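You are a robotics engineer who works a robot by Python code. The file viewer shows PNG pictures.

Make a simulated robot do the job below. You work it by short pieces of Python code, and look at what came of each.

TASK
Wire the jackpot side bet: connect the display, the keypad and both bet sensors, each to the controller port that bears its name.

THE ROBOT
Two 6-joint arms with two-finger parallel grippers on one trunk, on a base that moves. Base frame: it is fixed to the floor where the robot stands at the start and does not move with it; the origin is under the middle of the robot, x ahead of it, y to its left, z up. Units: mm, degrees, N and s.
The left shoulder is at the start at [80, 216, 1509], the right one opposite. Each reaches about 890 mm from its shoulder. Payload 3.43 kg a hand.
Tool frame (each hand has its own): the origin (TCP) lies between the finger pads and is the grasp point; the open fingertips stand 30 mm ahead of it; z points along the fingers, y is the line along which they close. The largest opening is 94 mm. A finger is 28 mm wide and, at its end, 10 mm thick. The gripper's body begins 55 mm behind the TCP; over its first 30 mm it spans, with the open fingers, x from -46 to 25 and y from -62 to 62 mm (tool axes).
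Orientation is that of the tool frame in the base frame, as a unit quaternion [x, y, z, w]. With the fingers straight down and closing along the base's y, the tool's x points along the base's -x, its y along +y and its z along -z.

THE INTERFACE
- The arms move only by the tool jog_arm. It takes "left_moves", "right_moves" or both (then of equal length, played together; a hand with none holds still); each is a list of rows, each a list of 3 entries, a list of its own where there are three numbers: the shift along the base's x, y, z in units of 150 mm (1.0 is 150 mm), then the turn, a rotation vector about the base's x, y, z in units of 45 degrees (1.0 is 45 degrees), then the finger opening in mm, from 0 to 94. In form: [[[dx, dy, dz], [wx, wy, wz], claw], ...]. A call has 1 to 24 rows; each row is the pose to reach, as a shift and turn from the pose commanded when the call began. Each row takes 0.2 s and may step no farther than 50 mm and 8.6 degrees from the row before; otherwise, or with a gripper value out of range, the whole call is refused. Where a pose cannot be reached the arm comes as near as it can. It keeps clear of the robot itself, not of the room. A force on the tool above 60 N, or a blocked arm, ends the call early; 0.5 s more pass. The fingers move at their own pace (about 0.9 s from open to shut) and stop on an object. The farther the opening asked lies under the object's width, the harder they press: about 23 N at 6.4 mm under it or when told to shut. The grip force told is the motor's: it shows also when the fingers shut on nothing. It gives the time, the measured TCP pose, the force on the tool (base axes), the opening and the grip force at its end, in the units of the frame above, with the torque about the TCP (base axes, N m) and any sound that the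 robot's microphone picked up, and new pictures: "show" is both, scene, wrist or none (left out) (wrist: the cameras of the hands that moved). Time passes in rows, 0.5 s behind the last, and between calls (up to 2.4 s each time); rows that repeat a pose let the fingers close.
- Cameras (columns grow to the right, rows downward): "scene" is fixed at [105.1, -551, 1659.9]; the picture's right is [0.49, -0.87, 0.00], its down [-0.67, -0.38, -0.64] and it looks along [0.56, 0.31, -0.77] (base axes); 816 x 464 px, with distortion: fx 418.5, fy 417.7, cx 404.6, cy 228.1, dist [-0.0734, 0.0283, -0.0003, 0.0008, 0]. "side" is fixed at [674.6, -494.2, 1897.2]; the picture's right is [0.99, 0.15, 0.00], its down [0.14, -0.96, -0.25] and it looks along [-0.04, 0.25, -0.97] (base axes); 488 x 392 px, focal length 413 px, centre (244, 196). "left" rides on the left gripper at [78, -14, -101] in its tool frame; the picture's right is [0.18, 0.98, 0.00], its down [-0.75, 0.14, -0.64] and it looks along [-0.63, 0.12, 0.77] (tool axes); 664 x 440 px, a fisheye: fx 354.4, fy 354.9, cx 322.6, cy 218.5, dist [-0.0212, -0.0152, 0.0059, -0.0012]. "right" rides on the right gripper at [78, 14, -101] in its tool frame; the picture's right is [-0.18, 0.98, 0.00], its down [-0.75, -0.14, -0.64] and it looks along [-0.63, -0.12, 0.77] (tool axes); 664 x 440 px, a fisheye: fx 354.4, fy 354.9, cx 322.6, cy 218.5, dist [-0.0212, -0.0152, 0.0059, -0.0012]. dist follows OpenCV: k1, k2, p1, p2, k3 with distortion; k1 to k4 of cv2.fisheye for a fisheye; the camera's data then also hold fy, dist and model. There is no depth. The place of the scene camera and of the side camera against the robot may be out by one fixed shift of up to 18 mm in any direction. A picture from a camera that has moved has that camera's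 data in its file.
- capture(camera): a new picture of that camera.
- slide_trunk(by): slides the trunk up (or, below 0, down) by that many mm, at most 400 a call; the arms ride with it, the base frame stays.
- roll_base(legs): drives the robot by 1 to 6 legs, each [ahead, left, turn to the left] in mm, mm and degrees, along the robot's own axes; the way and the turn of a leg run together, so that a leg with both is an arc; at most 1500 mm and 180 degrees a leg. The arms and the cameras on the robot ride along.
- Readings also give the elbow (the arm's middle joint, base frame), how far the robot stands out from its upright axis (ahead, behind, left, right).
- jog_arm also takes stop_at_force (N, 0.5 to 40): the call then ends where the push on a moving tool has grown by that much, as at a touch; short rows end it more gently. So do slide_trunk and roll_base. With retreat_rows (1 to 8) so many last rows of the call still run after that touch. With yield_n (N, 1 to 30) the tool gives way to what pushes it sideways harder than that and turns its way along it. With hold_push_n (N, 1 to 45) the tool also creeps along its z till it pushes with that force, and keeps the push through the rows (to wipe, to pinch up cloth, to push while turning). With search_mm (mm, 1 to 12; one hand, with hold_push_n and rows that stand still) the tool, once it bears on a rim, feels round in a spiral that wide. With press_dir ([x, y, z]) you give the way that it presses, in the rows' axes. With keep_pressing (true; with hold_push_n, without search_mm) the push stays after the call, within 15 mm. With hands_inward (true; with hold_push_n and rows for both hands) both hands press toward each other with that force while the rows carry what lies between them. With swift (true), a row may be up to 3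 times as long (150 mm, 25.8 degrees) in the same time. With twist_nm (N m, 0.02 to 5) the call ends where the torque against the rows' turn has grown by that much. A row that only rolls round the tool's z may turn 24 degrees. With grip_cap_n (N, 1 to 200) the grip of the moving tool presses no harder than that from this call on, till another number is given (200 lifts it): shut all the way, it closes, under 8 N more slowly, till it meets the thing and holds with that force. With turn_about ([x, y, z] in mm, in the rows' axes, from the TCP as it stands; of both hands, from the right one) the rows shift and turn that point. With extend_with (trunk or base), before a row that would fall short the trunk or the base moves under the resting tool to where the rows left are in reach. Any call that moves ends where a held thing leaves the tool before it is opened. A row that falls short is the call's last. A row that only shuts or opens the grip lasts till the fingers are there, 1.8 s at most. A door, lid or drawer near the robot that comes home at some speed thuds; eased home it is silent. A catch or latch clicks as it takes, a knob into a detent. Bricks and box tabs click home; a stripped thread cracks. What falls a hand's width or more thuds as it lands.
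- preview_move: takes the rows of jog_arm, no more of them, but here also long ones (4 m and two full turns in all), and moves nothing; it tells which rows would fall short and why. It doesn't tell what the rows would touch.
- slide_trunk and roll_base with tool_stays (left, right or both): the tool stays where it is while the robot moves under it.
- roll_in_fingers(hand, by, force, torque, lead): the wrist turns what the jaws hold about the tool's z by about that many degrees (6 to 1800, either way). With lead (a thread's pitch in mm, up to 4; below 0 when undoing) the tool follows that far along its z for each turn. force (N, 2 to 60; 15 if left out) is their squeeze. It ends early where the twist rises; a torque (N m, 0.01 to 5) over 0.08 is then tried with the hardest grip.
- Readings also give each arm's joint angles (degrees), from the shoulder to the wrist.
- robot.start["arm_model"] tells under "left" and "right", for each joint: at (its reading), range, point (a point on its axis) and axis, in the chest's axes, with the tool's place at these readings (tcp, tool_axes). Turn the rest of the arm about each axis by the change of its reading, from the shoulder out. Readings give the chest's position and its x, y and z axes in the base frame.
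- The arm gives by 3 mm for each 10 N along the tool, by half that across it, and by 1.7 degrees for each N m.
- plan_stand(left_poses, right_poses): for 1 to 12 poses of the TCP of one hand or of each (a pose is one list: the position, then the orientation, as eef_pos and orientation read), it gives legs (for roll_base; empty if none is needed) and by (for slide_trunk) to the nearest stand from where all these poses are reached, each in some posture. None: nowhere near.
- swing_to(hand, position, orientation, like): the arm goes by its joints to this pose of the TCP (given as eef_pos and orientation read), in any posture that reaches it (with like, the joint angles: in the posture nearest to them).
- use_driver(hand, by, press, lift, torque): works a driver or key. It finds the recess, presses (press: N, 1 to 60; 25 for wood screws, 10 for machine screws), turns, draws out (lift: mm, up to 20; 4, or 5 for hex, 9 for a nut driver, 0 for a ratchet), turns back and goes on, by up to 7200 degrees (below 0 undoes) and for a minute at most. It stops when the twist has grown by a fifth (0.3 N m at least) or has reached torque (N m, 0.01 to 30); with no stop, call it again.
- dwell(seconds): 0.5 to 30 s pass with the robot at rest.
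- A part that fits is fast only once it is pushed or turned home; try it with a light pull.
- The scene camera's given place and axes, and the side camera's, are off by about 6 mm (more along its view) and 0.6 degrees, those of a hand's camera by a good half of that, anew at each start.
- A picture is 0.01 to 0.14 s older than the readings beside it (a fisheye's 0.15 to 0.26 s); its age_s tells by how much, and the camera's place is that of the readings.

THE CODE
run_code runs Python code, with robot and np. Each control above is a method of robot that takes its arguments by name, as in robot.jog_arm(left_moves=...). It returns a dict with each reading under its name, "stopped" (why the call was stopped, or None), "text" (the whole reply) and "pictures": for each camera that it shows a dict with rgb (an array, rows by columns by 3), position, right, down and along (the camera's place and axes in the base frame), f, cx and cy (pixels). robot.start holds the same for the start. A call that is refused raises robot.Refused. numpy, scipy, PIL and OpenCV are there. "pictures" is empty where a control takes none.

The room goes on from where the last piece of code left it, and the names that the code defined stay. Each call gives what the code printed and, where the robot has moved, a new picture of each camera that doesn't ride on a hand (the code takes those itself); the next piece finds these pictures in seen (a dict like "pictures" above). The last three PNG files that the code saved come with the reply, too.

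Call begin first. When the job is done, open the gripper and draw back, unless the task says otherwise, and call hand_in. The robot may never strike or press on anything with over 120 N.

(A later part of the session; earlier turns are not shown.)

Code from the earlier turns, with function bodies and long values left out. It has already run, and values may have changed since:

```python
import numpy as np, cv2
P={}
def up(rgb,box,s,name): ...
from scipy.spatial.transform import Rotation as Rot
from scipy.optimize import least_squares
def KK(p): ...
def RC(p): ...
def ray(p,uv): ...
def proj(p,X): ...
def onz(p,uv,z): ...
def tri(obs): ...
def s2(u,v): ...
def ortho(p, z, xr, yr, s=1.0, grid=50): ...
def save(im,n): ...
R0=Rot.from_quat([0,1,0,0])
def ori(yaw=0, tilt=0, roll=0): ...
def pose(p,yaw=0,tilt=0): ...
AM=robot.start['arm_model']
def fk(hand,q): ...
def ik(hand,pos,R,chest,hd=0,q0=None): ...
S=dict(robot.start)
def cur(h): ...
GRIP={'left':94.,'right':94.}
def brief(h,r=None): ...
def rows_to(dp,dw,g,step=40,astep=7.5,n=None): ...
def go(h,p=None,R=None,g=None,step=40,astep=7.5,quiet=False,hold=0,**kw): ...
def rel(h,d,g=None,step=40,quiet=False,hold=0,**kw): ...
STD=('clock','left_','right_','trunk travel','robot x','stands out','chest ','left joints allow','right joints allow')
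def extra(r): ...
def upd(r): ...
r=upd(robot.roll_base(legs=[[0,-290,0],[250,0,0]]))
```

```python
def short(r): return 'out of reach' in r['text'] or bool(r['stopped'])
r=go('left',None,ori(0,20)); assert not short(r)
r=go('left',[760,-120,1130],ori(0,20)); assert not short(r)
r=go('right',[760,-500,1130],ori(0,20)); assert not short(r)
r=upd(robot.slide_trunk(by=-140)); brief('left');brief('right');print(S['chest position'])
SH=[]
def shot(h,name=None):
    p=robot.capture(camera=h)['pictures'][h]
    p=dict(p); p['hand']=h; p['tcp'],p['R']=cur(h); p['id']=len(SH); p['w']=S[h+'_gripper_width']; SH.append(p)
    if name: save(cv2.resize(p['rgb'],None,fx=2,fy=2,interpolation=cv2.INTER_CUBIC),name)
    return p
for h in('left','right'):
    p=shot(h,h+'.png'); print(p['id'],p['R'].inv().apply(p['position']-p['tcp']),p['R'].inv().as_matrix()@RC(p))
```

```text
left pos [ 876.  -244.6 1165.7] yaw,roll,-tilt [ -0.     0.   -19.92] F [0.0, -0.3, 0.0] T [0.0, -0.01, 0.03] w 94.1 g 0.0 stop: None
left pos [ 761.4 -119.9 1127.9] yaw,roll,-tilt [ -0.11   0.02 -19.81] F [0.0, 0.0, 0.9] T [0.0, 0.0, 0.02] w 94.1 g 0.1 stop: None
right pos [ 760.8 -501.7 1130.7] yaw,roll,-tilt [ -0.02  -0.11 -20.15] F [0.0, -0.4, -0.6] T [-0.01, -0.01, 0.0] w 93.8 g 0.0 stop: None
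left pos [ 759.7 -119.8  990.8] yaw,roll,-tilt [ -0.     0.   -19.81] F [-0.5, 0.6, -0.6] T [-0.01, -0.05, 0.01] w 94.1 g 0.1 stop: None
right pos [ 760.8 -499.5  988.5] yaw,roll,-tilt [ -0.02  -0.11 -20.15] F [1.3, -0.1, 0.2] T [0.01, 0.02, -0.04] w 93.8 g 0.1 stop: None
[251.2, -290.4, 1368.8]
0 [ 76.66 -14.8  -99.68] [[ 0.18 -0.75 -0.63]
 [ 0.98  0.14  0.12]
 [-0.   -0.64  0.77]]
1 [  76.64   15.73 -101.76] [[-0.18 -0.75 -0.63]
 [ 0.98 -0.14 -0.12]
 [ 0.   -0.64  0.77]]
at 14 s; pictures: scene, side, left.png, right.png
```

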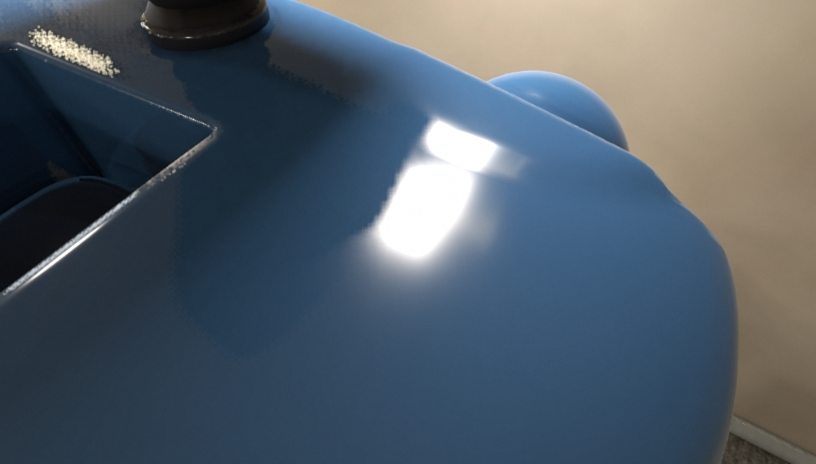

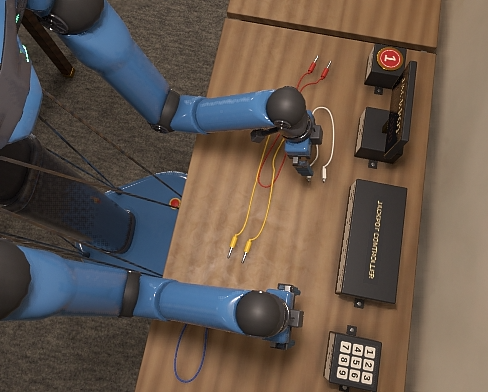

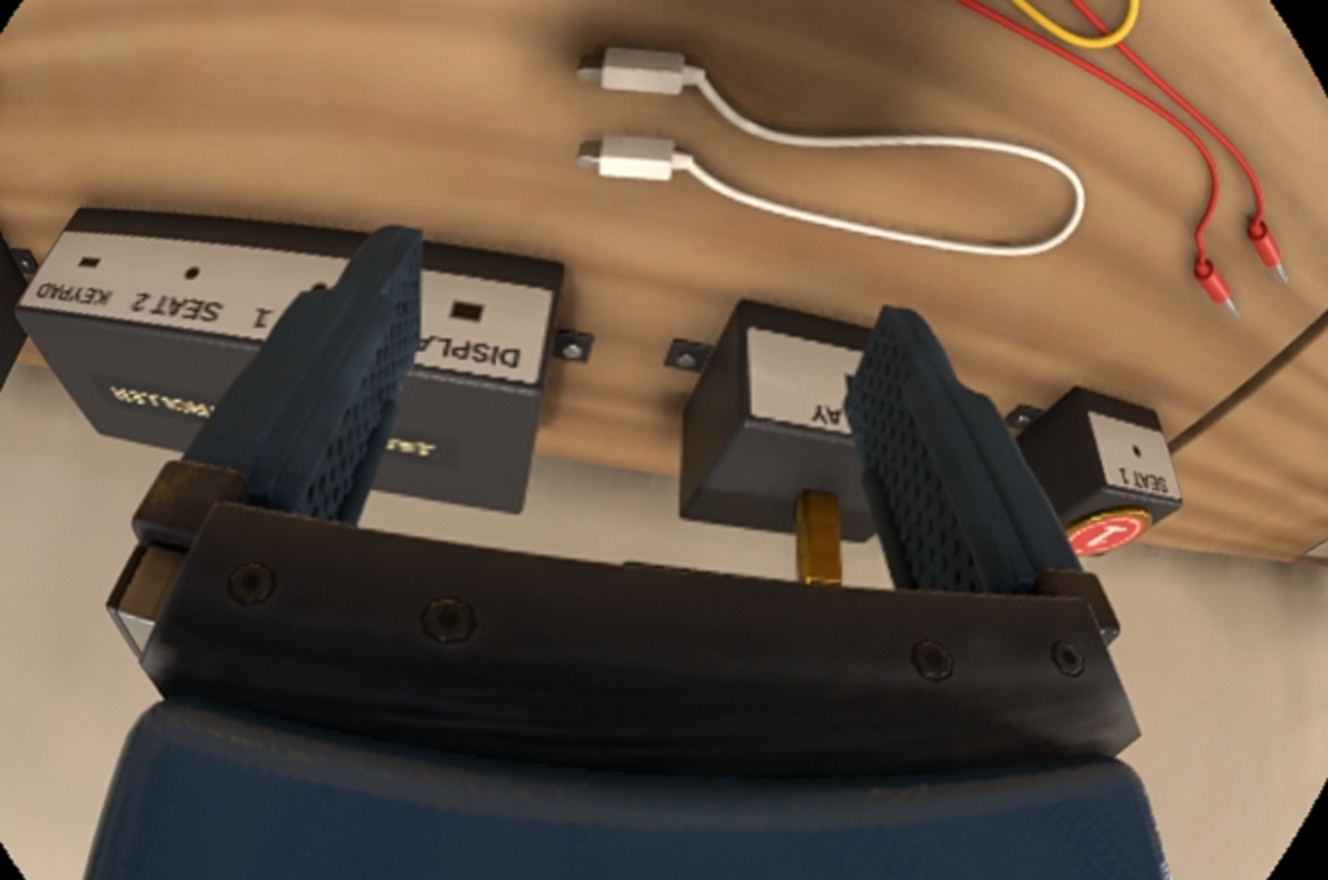

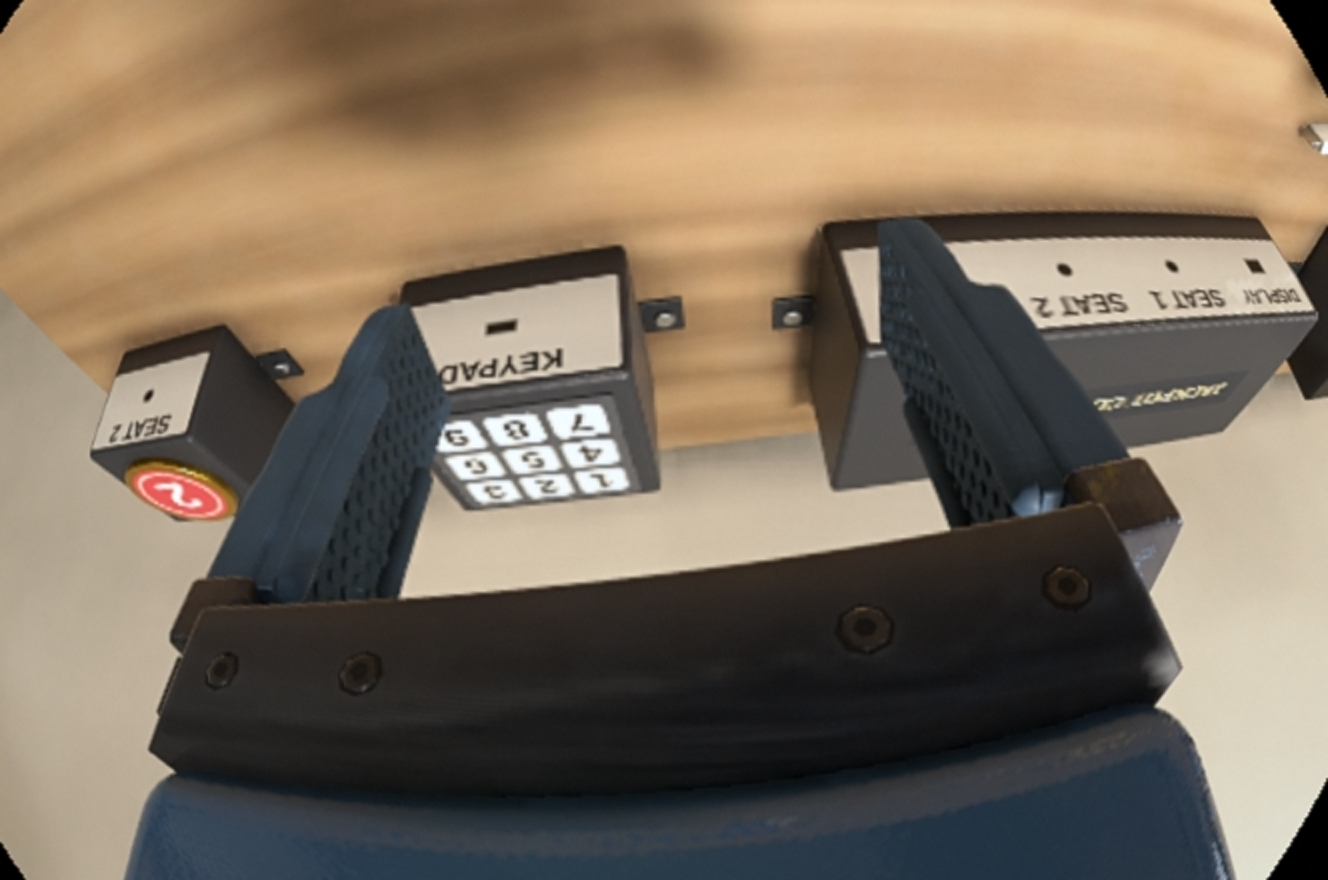

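```python
def chk(h,p,R,n=6):
    p0,Rc=cur(h); q=np.array(S[h+'_joint angles']); ch=np.array(S['chest position']); hd=S['robot x, y, heading'][2]
    w=(R*Rc.inv()).as_rotvec(); worst=0; ez=1e9
    for i in range(1,n+1):
        x,e,el=ik(h,p0+(np.array(p)-p0)*i/n,Rot.from_rotvec(w*i/n)*Rc,ch,hd,q)
        q=np.r_[x[:2],0,x[2:]]; worst=max(worst,e); ez=min(ez,el[2])
    return worst,ez,x
def mv(h,p=None,R=None,**kw):
    p=cur(h)[0] if p is None else p; R=cur(h)[1] if R is None else R
    e,ez,x=chk(h,p,R)
    assert e<1.5 and ez>900,('unreachable',h,p,e,ez,x)
    r=go(h,p,R,**kw); assert not short(r),r['text']
    return r
def mosaic(ids,name,cols=3,s=1):
    ims=[cv2.resize(np.ascontiguousarray(SH[i]['rgb'][::-1,::-1]),None,fx=s,fy=s) for i in ids]
    for im,i in zip(ims,ids): cv2.putText(im,str(i),(10,30),0,1,(0,255,255),2)
    while len(ims)%cols: ims.append(np.zeros_like(ims[0]))
    save(np.vstack([np.hstack(ims[i:i+cols]) for i in range(0,len(ims),cols)]),name)
def cshot(h,name=None):
    upd(robot.dwell(seconds=0.5)); p=shot(h,name); p['q']=np.array(S[h+'_joint angles']); p['chest']=np.array(S['chest position']); p['cax']=np.array(S['chest axes']); return p
ids=[]
for p,y,t in [([800,-200,940],0,25),([850,-200,900],0,40),([830,-260,930],35,25),([850,-280,940],60,10),([850,-200,930],0,5),([840,-150,930],-35,25),([850,-120,940],-65,10),([830,0,910],0,35),([840,100,930],0,20)]:
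    mv('left',p,ori(y,t),quiet=True); s=cshot('left'); ids.append(s['id'])
    t_,R_,_=fk('left',s['q']); tf=s['chest']+s['cax'].T@t_
    print(s['id'],s['tcp'],s['R'].inv().apply(s['position']-s['tcp']),s['R'].inv().apply(s['position']-tf),s['R'].inv().apply(s['position']-np.array(p)))
mosaic(ids,'a.png',3,0.8)
```

```text
2 [ 802.1 -199.5  938.2] [  79.05  -15.59 -101.03] [  79.09  -14.22 -100.6 ] [ 77.91 -15.08 -98.51]
3 [ 848.9 -199.9  900.4] [  77.57  -16.1  -100.16] [  77.29  -15.18 -100.46] [  78.16  -16.   -101.18]
4 [ 830.2 -260.   929.6] [  78.11  -16.98 -100.75] [  77.86  -15.   -100.33] [  78.13  -17.1  -100.32]
5 [ 849.7 -279.4  941.3] [ 79.61 -15.94 -99.8 ] [  78.46  -16.9  -100.48] [  79.02  -15.39 -101.02]
6 [ 850.1 -201.2  929.2] [ 77.   -15.57 -99.35] [ 76.94 -16.52 -99.66] [ 76.97 -16.77 -98.54]
7 [ 839.7 -150.6  928. ] [  76.35  -16.17 -101.97] [  76.09  -16.78 -100.42] [  77.11  -16.83 -100.12]
8 [ 851.3 -120.1  941.1] [  76.78  -15.43 -100.93] [  75.59  -15.15 -100.11] [  75.97  -14.29 -101.9 ]
9 [829.6   0.3 911.6] [ 78.04 -16.46 -99.22] [ 76.86 -17.1  -99.53] [  77.44  -16.15 -100.75]
10 [839.6 100.3 928.8] [  76.62  -15.1  -101.51] [  75.54  -16.28 -101.58] [  77.41  -14.8  -100.52]
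at 32 s; pictures: scene, side, a.png
```

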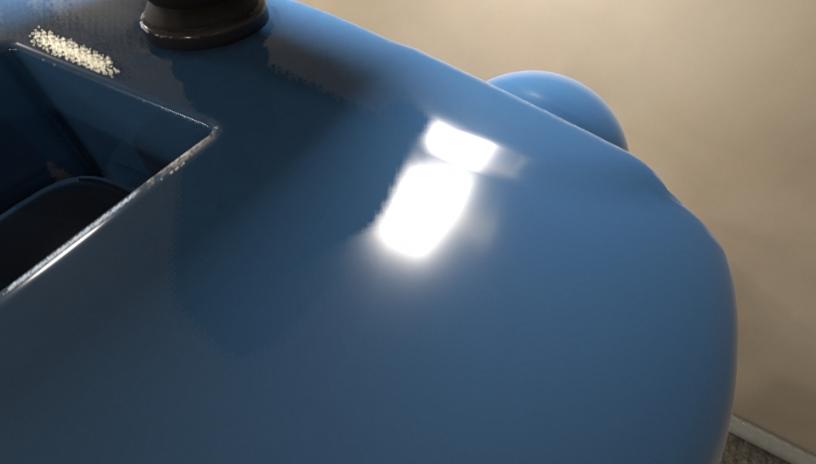

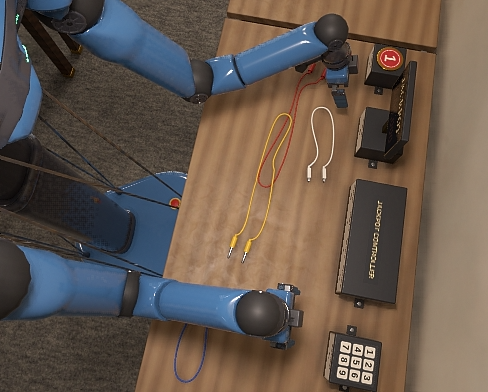

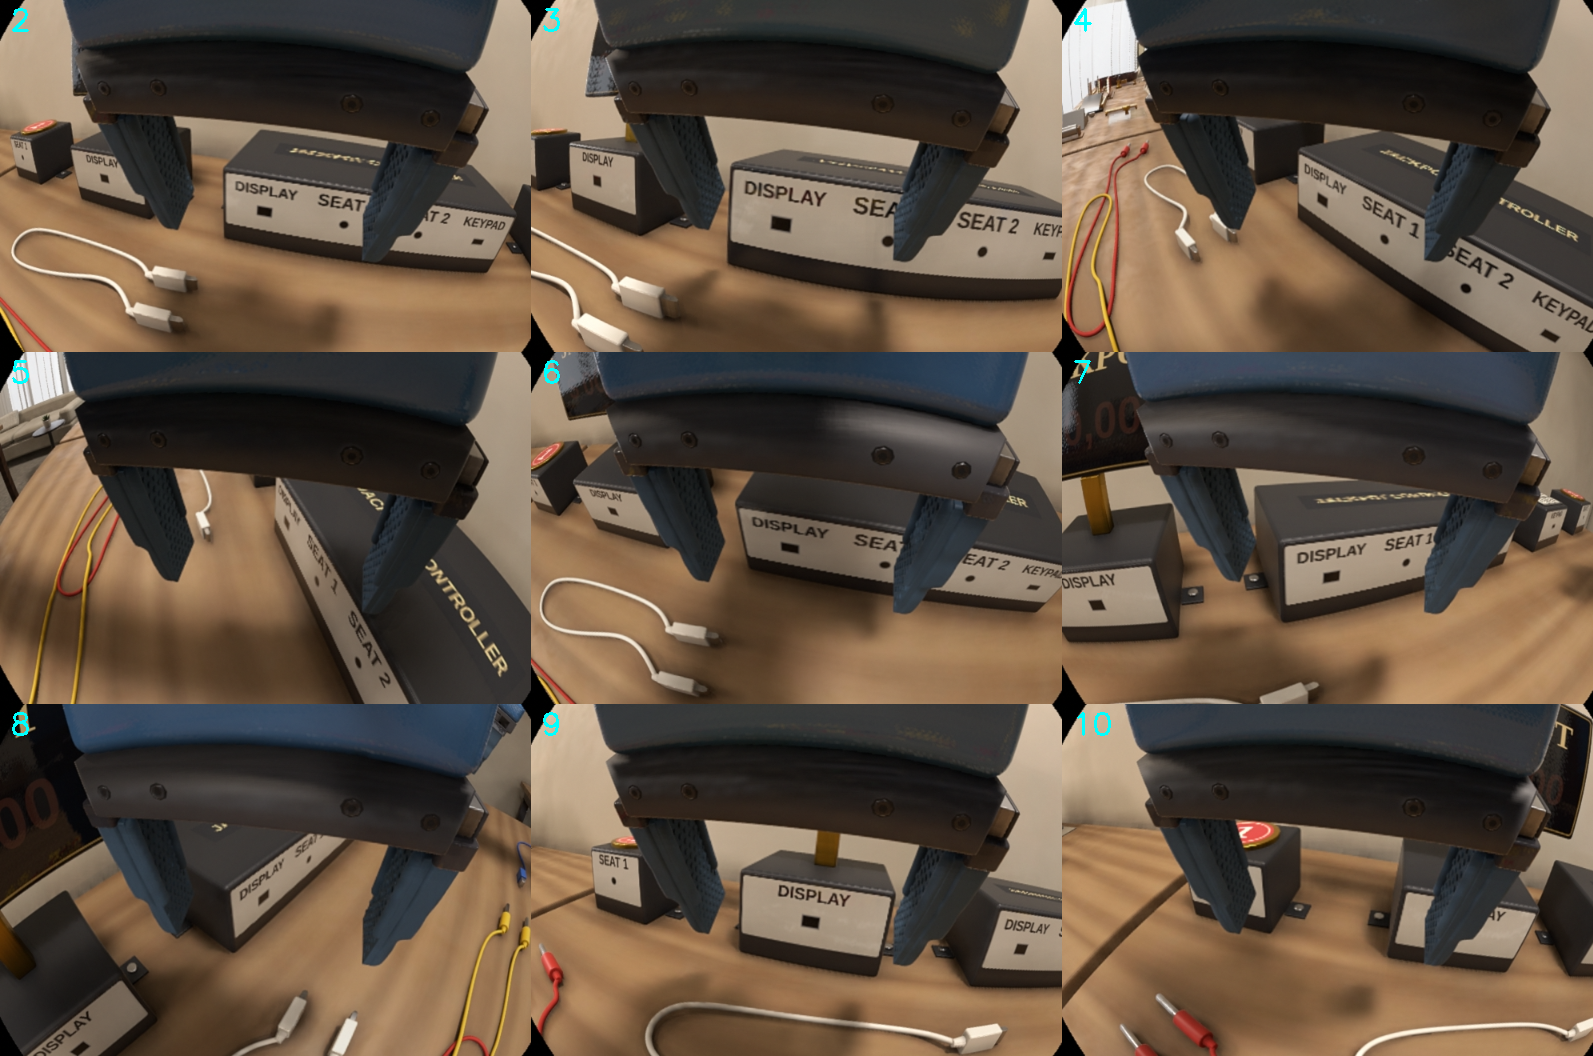

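```python
def view(p,X,half=30,px=420,upv=(0,0,1)):
    # pinhole view centred on X; half-width in mm at X's distance
    X=np.array(X,float); a=X-p['position']; d=np.linalg.norm(a); a/=d
    r=np.cross(a,upv); r/=np.linalg.norm(r); dn=np.cross(a,r)
    g=(np.arange(px)-(px-1)/2)/px*2*half
    U,V=np.meshgrid(g,g); pts=X+U.reshape(-1,1)*r+V.reshape(-1,1)*dn
    uv=proj(p,pts).astype(np.float32)
    return cv2.remap(np.ascontiguousarray(p['rgb']),uv[:,0].reshape(px,px),uv[:,1].reshape(px,px),cv2.INTER_CUBIC)
def tile(ims,name,cols=4):
    ims=list(ims)
    while len(ims)%cols: ims.append(np.zeros_like(ims[0]))
    save(np.vstack([np.hstack(ims[i:i+cols]) for i in range(0,len(ims),cols)]),name)
def gam(im,g=0.6): return (255*(im/255.)**g).astype(np.uint8)
tile([view(SH[i],[820,-125,812],50,520) for i in (2,3,4,6,8,9)],'a.png',3)
tile([gam(view(SH[i],[914,-188,838],25,400)) for i in (2,3,4,6,7)]+[gam(view(SH[9],[922,0,838],25,400)),gam(view(SH[3],[905,-402,838],25,400)),gam(view(SH[3],[908,-330,838],25,400))],'b.png',4)
```

```text
at 32 s; pictures: a.png, b.png
```

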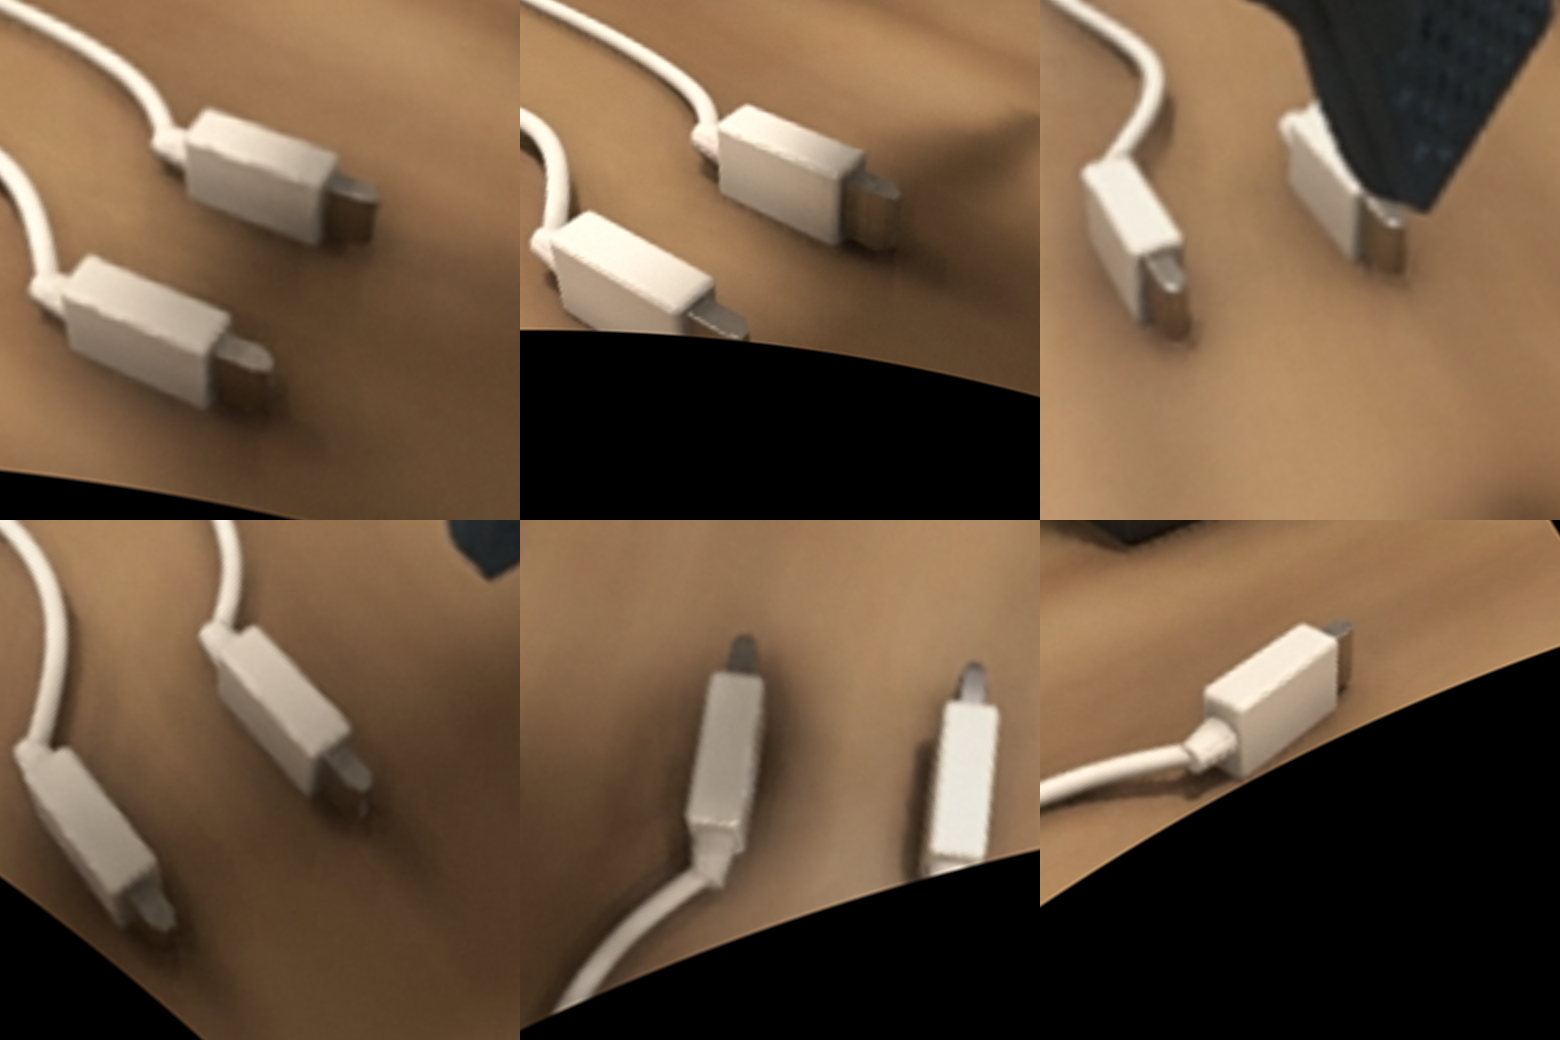

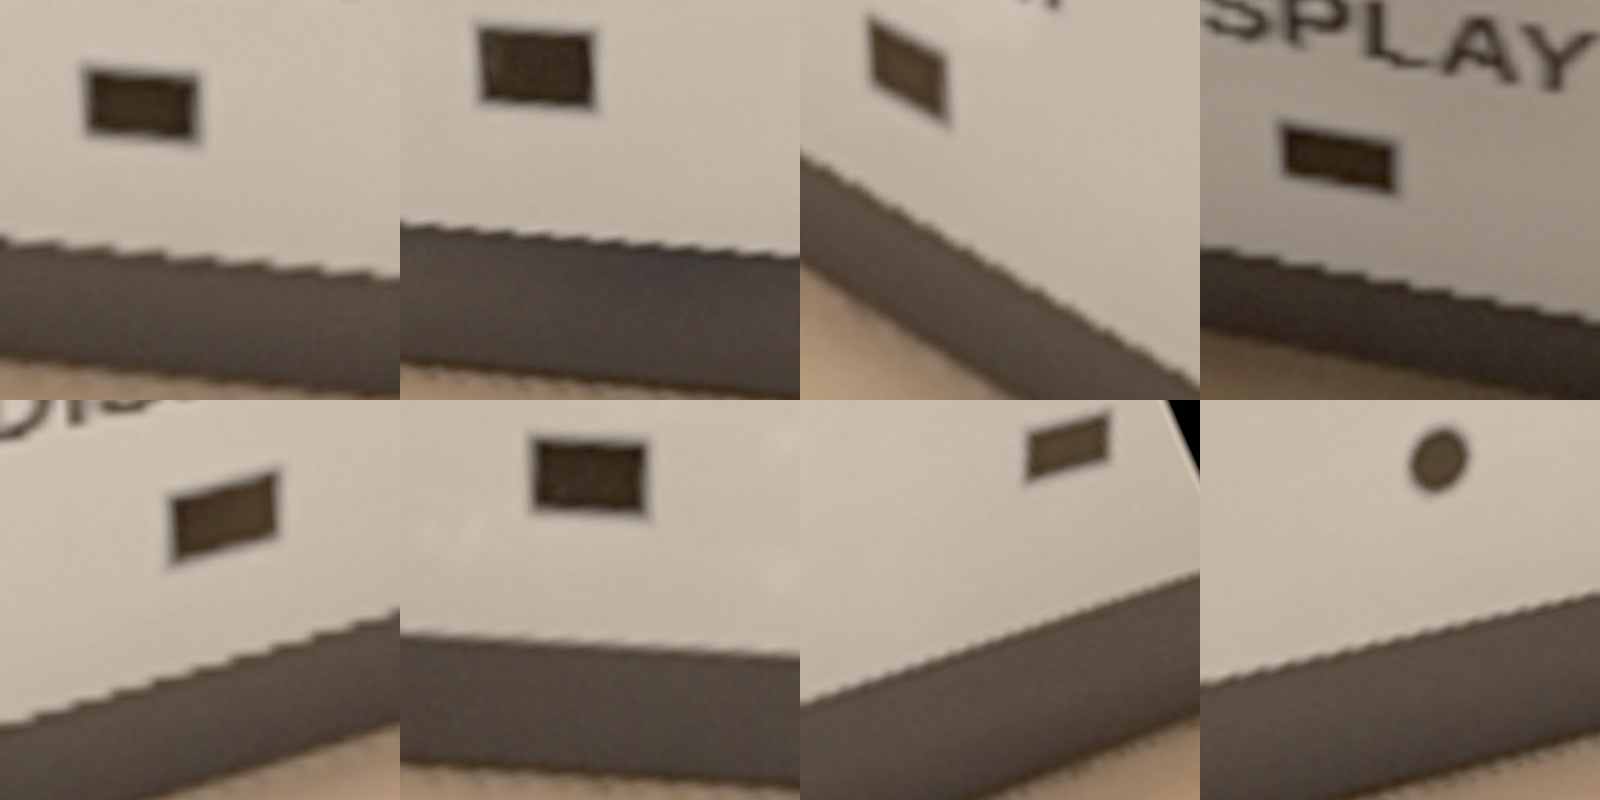

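```python
ids=[]
for p,y,t in [([820,-590,910],0,35),([820,-730,930],-10,20),([830,-540,930],-35,25),([840,-500,940],-60,10),([840,-470,930],0,5),([840,-380,900],0,40),([820,-430,930],35,25),([830,-470,940],60,10),([640,-480,890],0,10)]:
    mv('right',p,ori(y,t),quiet=True); s=cshot('right'); ids.append(s['id'])
    print(s['id'],s['tcp'],s['R'].inv().apply(s['position']-s['tcp']),S['right_elbow'])
mosaic(ids,'a.png',3,0.8)
tile([view(SH[ids[-1]],[592,-500,818],50,700)],'b.png',1)
```

```text
11 [ 819.1 -588.7  911.5] [  77.21   15.68 -101.21] [397.3, -516.9, 1012.3]
12 [ 819.7 -729.5  929.6] [  78.01   14.13 -101.42] [472.4, -580.5, 1042.2]
13 [ 830.1 -539.9  929.2] [  78.35   16.05 -101.16] [452.3, -500.2, 1024.9]
14 [ 840.3 -502.2  939.5] [  78.68   14.57 -101.81] [512.5, -492.0, 1055.1]
15 [ 840.  -468.1  929.1] [  77.22   14.86 -101.93] [512.0, -492.9, 1053.4]
16 [ 839.8 -379.8  901. ] [  75.5    14.77 -101.21] [409.0, -480.0, 1012.9]
17 [ 821.7 -430.6  928.8] [  77.28   14.92 -102.54] [444.7, -500.9, 1021.1]
18 [ 827.5 -470.4  940.3] [  76.15   14.08 -101.28] [507.4, -504.5, 1048.3]
19 [ 640.4 -480.4  892. ] [  78.14   15.11 -100.38] [295.9, -507.2, 1006.2]
at 51 s; pictures: scene, side, a.png, b.png
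```

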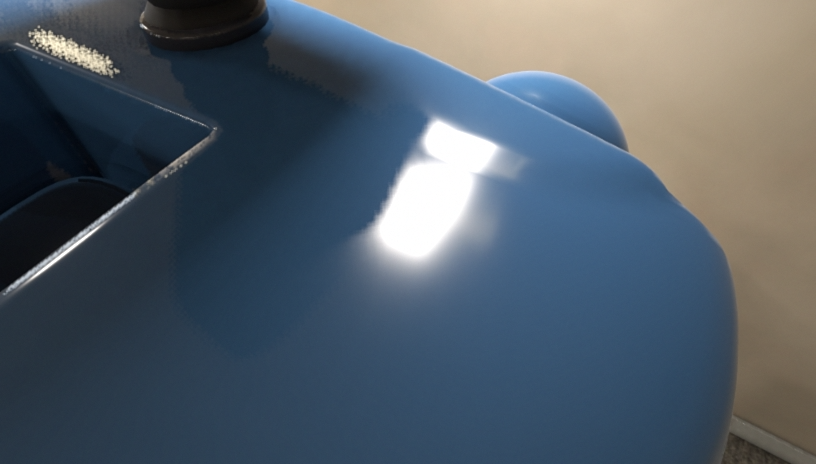

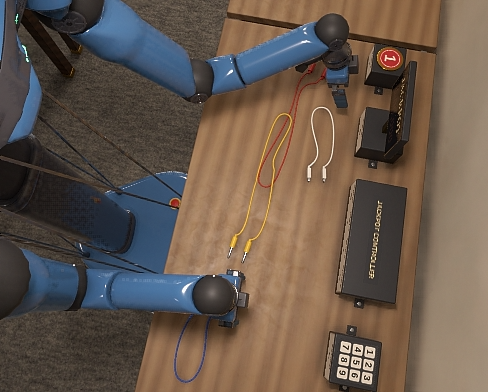

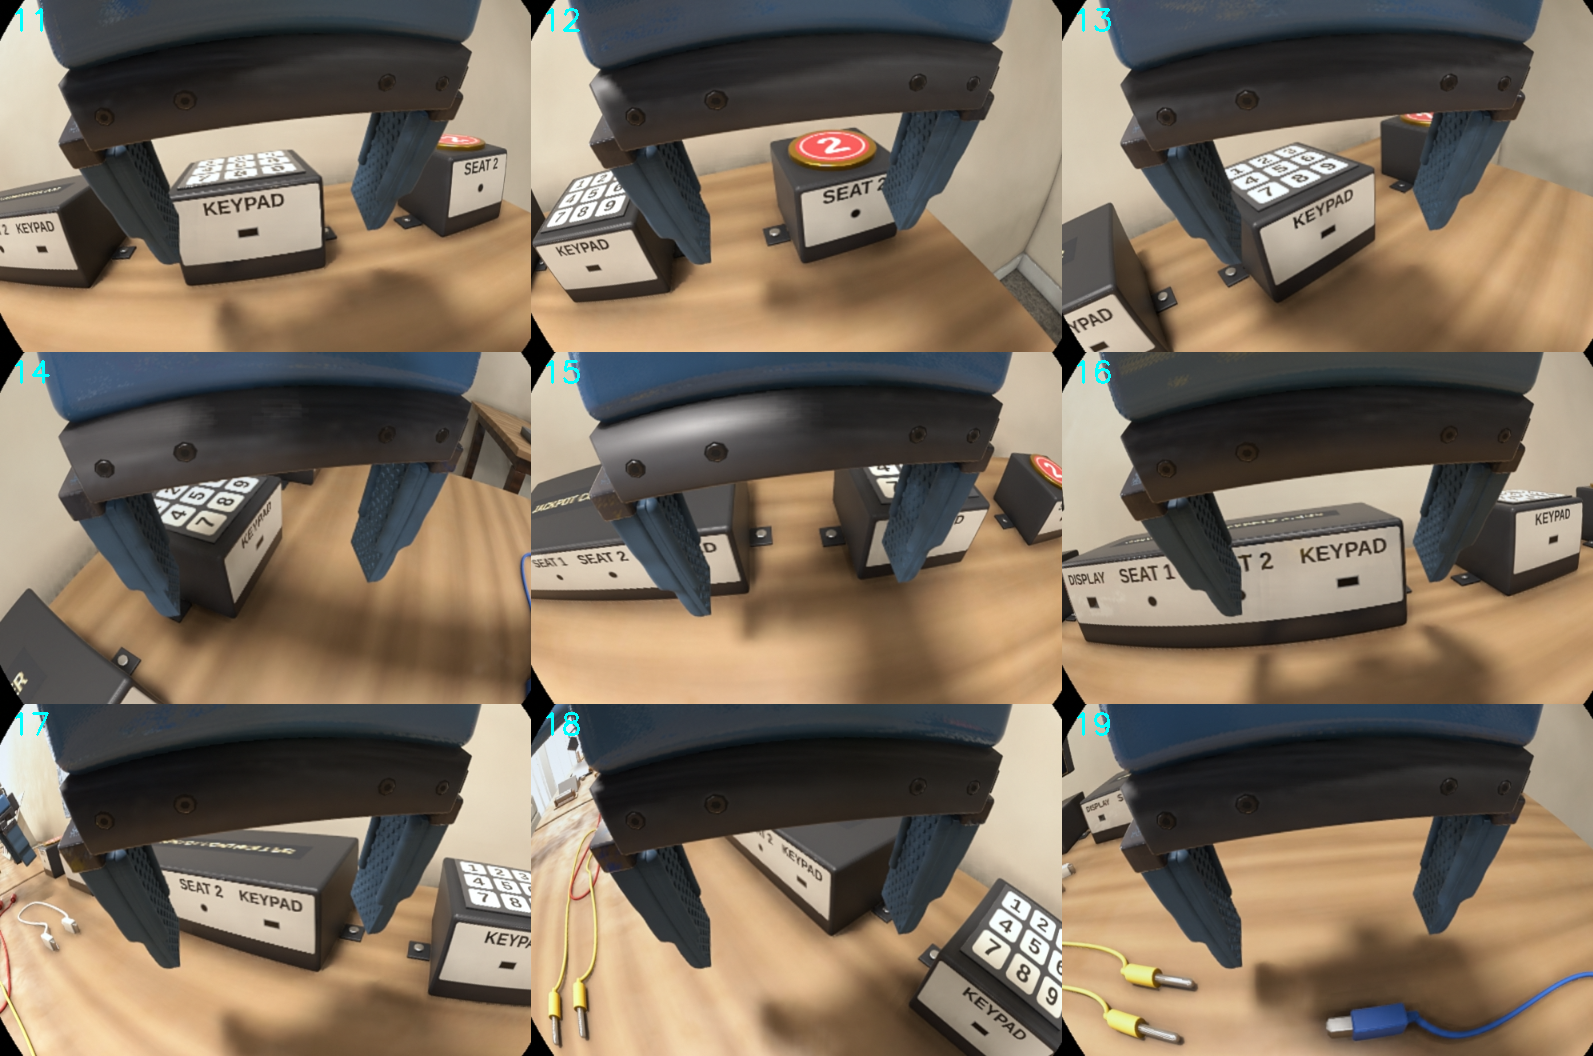

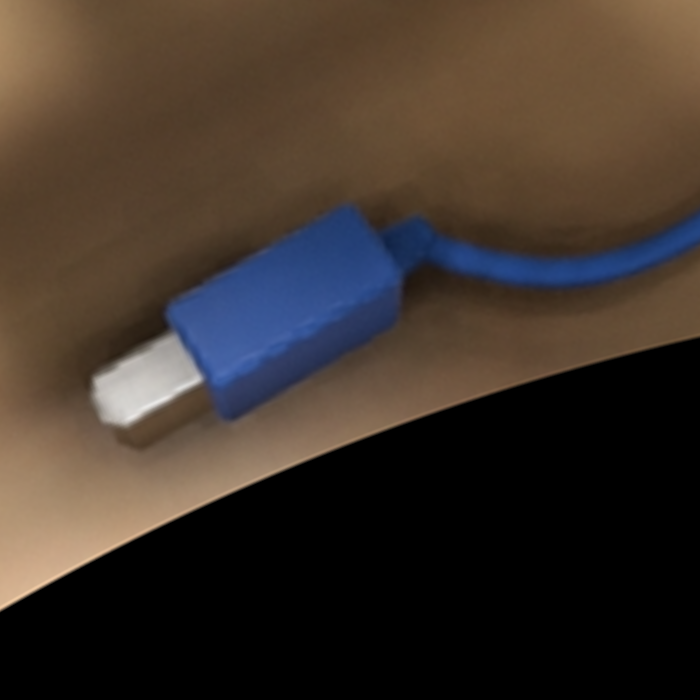

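```python
def m2uv(u,v,k,s=0.8):  # mosaic px -> raw px of the k-th tile
    W,H=int(round(664*s)),int(round(440*s)); u-=W*(k%3); v-=H*(k//3)
    return (663-((u+.5)/s-.5),439-((v+.5)/s-.5))
def ml(i,u,v): return (SH[i],m2uv(u,v,i-2))
def mr(i,u,v): return (SH[i],m2uv(u,v,i-11))
T={}
T['cD']=tri([ml(2,264,212),ml(3,781,224),ml(4,1322,200),ml(6,790,548),ml(7,1331,577),ml(8,263,898),ml(9,1020,949)])
T['c1']=tri([ml(4,1384,239),ml(5,317,581),ml(7,1406,562),ml(8,308,859),mr(16,1152,601)])
T['c2']=tri([ml(3,982,251),ml(4,1466,288),ml(5,358,662),ml(6,970,578),mr(17,204,908),mr(15,613,575)])
T['cK']=tri([mr(16,1348,581),mr(17,271,924),mr(18,801,882),mr(11,41,249)])
T['K']=tri([mr(11,248,232),mr(12,593,268),mr(13,1328,230),mr(14,260,543),mr(17,507,965),mr(18,980,1028)])
T['S2']=tri([mr(11,480,188),mr(12,855,213),(SH[1],(74,198))])
T['D']=tri([ml(9,810,921),ml(7,1096,604),ml(6,612,511),ml(3,597,181)])
T['S1']=tri([ml(9,613,880),ml(2,22,157),(SH[0],(568,225))])
for k,v in T.items(): print(k,v)
```

```text
cD (array([ 900.06, -184.06,  860.32]), [1.8, 1.6, 2.4, 0.1, 0.6, 2.9, 3.8])
c1 (array([ 896.04, -253.76,  861.75]), [5.2, 5.7, 2.1, 2.1, 11.2])
c2 (array([ 889.24, -324.87,  864.85]), [4.4, 6.8, 9.7, 2.0, 4.0, 8.3])
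cK (array([ 885.06, -391.18,  862.98]), [1.5, 3.1, 4.8, 5.6])
K (array([ 876.97, -575.28,  863.61]), [2.3, 6.3, 6.7, 5.8, 7.7, 11.5])
S2 (array([ 864.22, -784.33,  864.42]), [1.2, 0.9, 0.4])
D (array([905.12,   1.93, 862.42]), [3.2, 3.5, 1.3, 2.6])
S1 (array([911.86, 207.77, 863.39]), [1.2, 0.8, 1.0])
at 51 s; pictures: none, as the robot has not moved
```

```python
PORT={k:v[0].copy() for k,v in T.items()}
YAW=-2.7
def axes(yaw=None):
    a=np.radians(YAW if yaw is None else yaw); return np.array([np.cos(a),np.sin(a),0]),np.array([-np.sin(a),np.cos(a),0]),np.array([0,0,1.])
def planepatch(p,X,ex,ey,hx,hy,s):
    gx=(np.arange(int(2*hx*s))+.5)/s-hx; gy=(np.arange(int(2*hy*s))+.5)/s-hy
    U,V=np.meshgrid(gx,gy); pts=X+U.reshape(-1,1)*ex+V.reshape(-1,1)*ey
    uv=proj(p,pts).astype(np.float32)
    return cv2.remap(np.ascontiguousarray(p['rgb']),uv[:,0].reshape(U.shape),uv[:,1].reshape(U.shape),cv2.INTER_CUBIC),U,V
def detport(p,X,hx=20,hy=16,s=6):
    u,v,w=axes(); im,U,V=planepatch(p,X,-v,-w,hx,hy,s)
    g=im.astype(float).mean(2); bg=np.percentile(g,70)
    if bg<70: return None,im
    m=(g<bg*0.6).astype(np.uint8); n,lab,st,ce=cv2.connectedComponentsWithStats(m)
    best=None
    for i in range(1,n):
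        x,y,ww,hh,a=st[i]
        if x<3 or y<3 or x+ww>m.shape[1]-3 or y+hh>m.shape[0]-3: continue
        if a/s/s<25 or a/s/s>200 or a/(ww*hh)<0.68: continue
        d=np.hypot(ce[i][0]/s-hx,ce[i][1]/s-hy)
        if d<11 and(best is None or d<best[0]): best=(d,i)
    if best is None: return None,im
    mm=lab==best[1]; dk=np.median(g[mm]); md=cv2.dilate(mm.astype(np.uint8),np.ones((13,13)))>0
    ring=(cv2.dilate(md.astype(np.uint8),np.ones((5,5)))>0)&~md
    bg=np.median(g[ring])
    if np.percentile(g[ring],5)<0.75*bg: return None,im
    wt=np.clip((bg-g)/(bg-dk),0,1); wt=np.clip((wt-0.25)*2,0,1)*md
    cu,cv_=(wt*U).sum()/wt.sum(),(wt*V).sum()/wt.sum()
    su,sv=np.sqrt((wt*(U-cu)**2).sum()/wt.sum()*12),np.sqrt((wt*(V-cv_)**2).sum()/wt.sum()*12)
    Xo=X-v*cu-w*cv_
    im=im.copy(); cv2.circle(im,(int((cu+hx)*s),int((cv_+hy)*s)),2,(255,0,0),-1)
    return dict(X=Xo,uv=proj(p,Xo)[0],size=(su,sv)),im
OBS=[];ims=[]
for p in SH:
    for k,X in PORT.items():
        uv=proj(p,X)[0]; d=X-p['position']
        if not(5<uv[0]<659 and 5<uv[1]<435) or np.linalg.norm(d)>420: continue
        o,im=detport(p,X)
        if o:
            OBS.append((p['id'],k,o['uv'],o['size'],np.linalg.norm(d))); cv2.putText(im,f"{p['id']} {k}",(3,16),0,.6,(0,0,255),2); ims.append(cv2.resize(im,None,fx=.66,fy=.66))
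tile(ims,'a.png',10); print(len(OBS))
for k in PORT: print(k,np.array([o[3] for o in OBS if o[1]==k and o[4]<280]).T)
```

```text
52
cD [[13.3  13.37 13.16 11.92 13.35 13.45 13.22 13.52]
 [ 9.22  9.36  9.18  8.36  9.24  9.4   9.19  9.57]]
c1 [[6.82 6.73 6.79 6.88 6.85 6.97]
 [6.63 6.58 6.7  6.72 6.76 6.92]]
c2 [[6.69 6.71 6.53 6.5  6.7  6.83 6.79]
 [6.59 6.63 6.42 6.21 6.57 6.77 6.61]]
cK [[13.33 13.19 13.22 13.67 13.51 13.45 13.22]
 [ 5.83  5.76  5.83  6.05  5.87  5.81  5.71]]
K [[13.72 13.9  13.53 12.85 13.56 13.66 13.38]
 [ 5.96  6.04  5.91  5.72  5.98  5.94  5.76]]
S2 [[6.78]
 [6.59]]
D [[13.29 13.07]
 [ 9.29  9.12]]
S1 []
at 51 s; pictures: a.png
```

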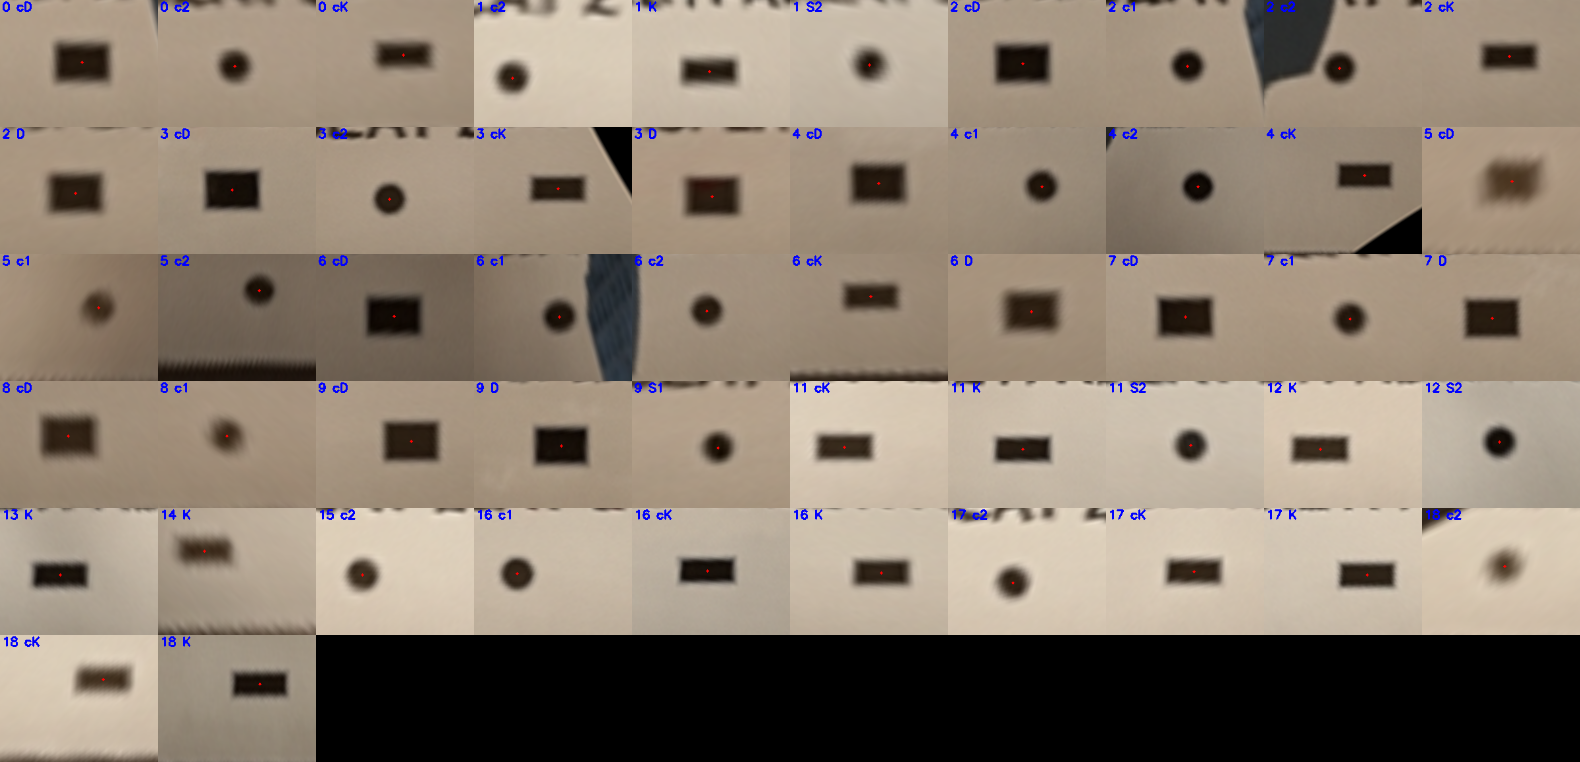

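```python
def ortho_R(M):
    U,_,Vt=np.linalg.svd(M); return U@Vt
for h in('left','right'):
    ss=[p for p in SH if p['hand']==h]
    d=np.array([p['R'].inv().apply(p['position']-p['tcp']) for p in ss]); Rm=Rot.from_matrix([p['R'].inv().as_matrix()@ortho_R(RC(p)) for p in ss])
    print(h,d.mean(0),d.std(0),np.degrees((Rm*Rm.mean().inv()).as_rotvec()).std(0))
def adj(p,m,d=None):
    # m: mount correction in camera axes (3 mm, 3 deg)
    Rc=ortho_R(RC(p)); q=dict(p); pos=p['position']+Rc@m[:3]; Rn=Rc@Rot.from_rotvec(np.radians(m[3:6])).as_matrix()
    if d is not None: pos=pos+d[:3]; Rn=Rot.from_rotvec(np.radians(d[3:])).as_matrix()@Rn
    q.update(position=pos,right=Rn[:,0],down=Rn[:,1],along=Rn[:,2]); return q
keys=list(PORT)
def BA(sp=0.5,sr=0.1,src='cam',obs=None):
    obs=OBS if obs is None else obs
    vid=sorted({o[0] for o in obs})
    def f(x):
        M={'left':x[:6],'right':x[6:12]}; X=x[12:36].reshape(8,3); D=x[36:].reshape(-1,6)
        C={i:adj(SH[i],M[SH[i]['hand']],D[j]) for j,i in enumerate(vid)}
        r=[(proj(C[o[0]],X[keys.index(o[1])])[0]-o[2])/0.25 for o in obs]
        return np.r_[np.ravel(r),x[0:3]/3,x[3:6]/.4,x[6:9]/3,x[9:12]/.4,(D[:,:3]/sp).ravel(),(D[:,3:]/sr).ravel(),(X[:,2]-X[:,2].mean())/0.3]
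    x0=np.r_[np.zeros(12),np.array([PORT[k] for k in keys]).ravel(),np.zeros(6*len(vid))]
    s=least_squares(f,x0); x=s.x; D=x[36:].reshape(-1,6)
    cov=np.linalg.inv(s.jac.T@s.jac)
    print('cost',2*s.cost,'n',2*len(obs)-24,'px rms',np.sqrt(np.mean(s.fun[:2*len(obs)]**2))*.25,'D',D.std(0))
    print(x[:6],x[6:12]);print('sd',np.sqrt(np.diag(cov))[:12]); print(x[12:36].reshape(8,3))
    return x,vid
for sp,sr in[(0.1,0.02),(0.6,0.1)]: x,vid=BA(sp,sr)
```

```text
left [  77.58  -15.81 -100.44] [1.05 0.62 0.89] [0.08 0.09 0.07]
right [  77.32   14.99 -101.47] [0.96 0.63 0.55] [0.07 0.04 0.06]
cost 416.7728498918719 n 80 px rms 0.35735132458603647 D [0.13 0.18 0.13 0.02 0.02 0.02]
[ 0.29  2.23  5.67 -0.09 -0.1   0.25] [-0.09  0.17  8.11 -0.48 -0.36  0.19]
sd [0.24 0.34 0.23 0.06 0.05 0.04 0.23 0.38 0.19 0.07 0.05 0.03]
[[ 901.34 -183.44  863.58]
 [ 897.56 -253.29  863.94]
 [ 894.18 -322.8   863.64]
 [ 890.63 -392.41  863.72]
 [ 880.34 -576.36  863.44]
 [ 869.71 -786.61  863.56]
 [ 910.31    0.93  863.4 ]
 [ 920.26  209.05  863.61]]
cost 46.895942427115955 n 80 px rms 0.04696676858703466 D [0.37 0.4  0.36 0.04 0.03 0.04]
[ 0.73  2.81  5.49  0.07 -0.09  0.34] [ 0.14  1.01  8.04 -0.26 -0.32  0.13]
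sd [0.64 0.87 0.72 0.13 0.11 0.08 0.57 0.98 0.62 0.16 0.11 0.07]
[[ 901.06 -182.83  863.56]
 [ 897.42 -252.64  863.56]
 [ 893.76 -322.36  863.59]
 [ 890.11 -392.11  863.59]
 [ 880.37 -576.22  863.62]
 [ 869.69 -786.12  863.58]
 [ 910.4     1.65  863.61]
 [ 921.16  211.11  863.59]]
at 51 s; pictures: none, as the robot has not moved
```

```python
MNT={'left':x[:6].copy(),'right':x[6:12].copy()}
for k,X in zip(keys,x[12:36].reshape(8,3)): PORT[k]=X.copy()
YAW=-3.0
DV={i:d for i,d in zip(vid,x[36:].reshape(-1,6))}
def C(i):
    p=SH[i] if isinstance(i,(int,np.integer)) else i
    return adj(p,MNT[p['hand']],DV.get(p['id']))
u,v,w=axes()
def gridpatch(p,X,ex,ey,hx,hy,s,st=10,lab=(0,0),sg=(1,1)):
    im,U,V=planepatch(p,np.array(X,float),ex,ey,hx,hy,s); im=gam(im,0.8)
    for a in np.arange(-(hx//st)*st,hx+.1,st):
        for b in np.arange(-(hy//st)*st,hy+.1,st):
            cv2.circle(im,(int((a+hx)*s),int((b+hy)*s)),1,(0,255,255),-1)
        cv2.putText(im,'%g'%round(lab[0]+sg[0]*a),(int((a+hx)*s)-12,10),0,.35,(0,255,255),1)
    for b in np.arange(-(hy//st)*st,hy+.1,st): cv2.putText(im,'%g'%round(lab[1]+sg[1]*b),(1,int((b+hy)*s)+3),0,.35,(0,255,255),1)
    return im
ims=[]
for i,k in[(3,'cD'),(16,'cK'),(11,'K'),(9,'D')]:
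    X=PORT[k].copy();X[2]=860
    ims.append(gridpatch(C(i),X,-v,-w,50,50,6,10,(0,860),(1,-1)))
tile(ims,'a.png',2)
# contrast-stretched port interiors
ims=[]
for i,k in[(3,'cD'),(16,'cK'),(11,'K'),(9,'D')]:
    im,_,_=planepatch(C(i),PORT[k],-v,-w,10,8,20); ims.append(np.clip(im.astype(float)*4,0,255).astype(np.uint8))
tile(ims,'b.png',4)
```

```text
at 51 s; pictures: a.png, b.png
```

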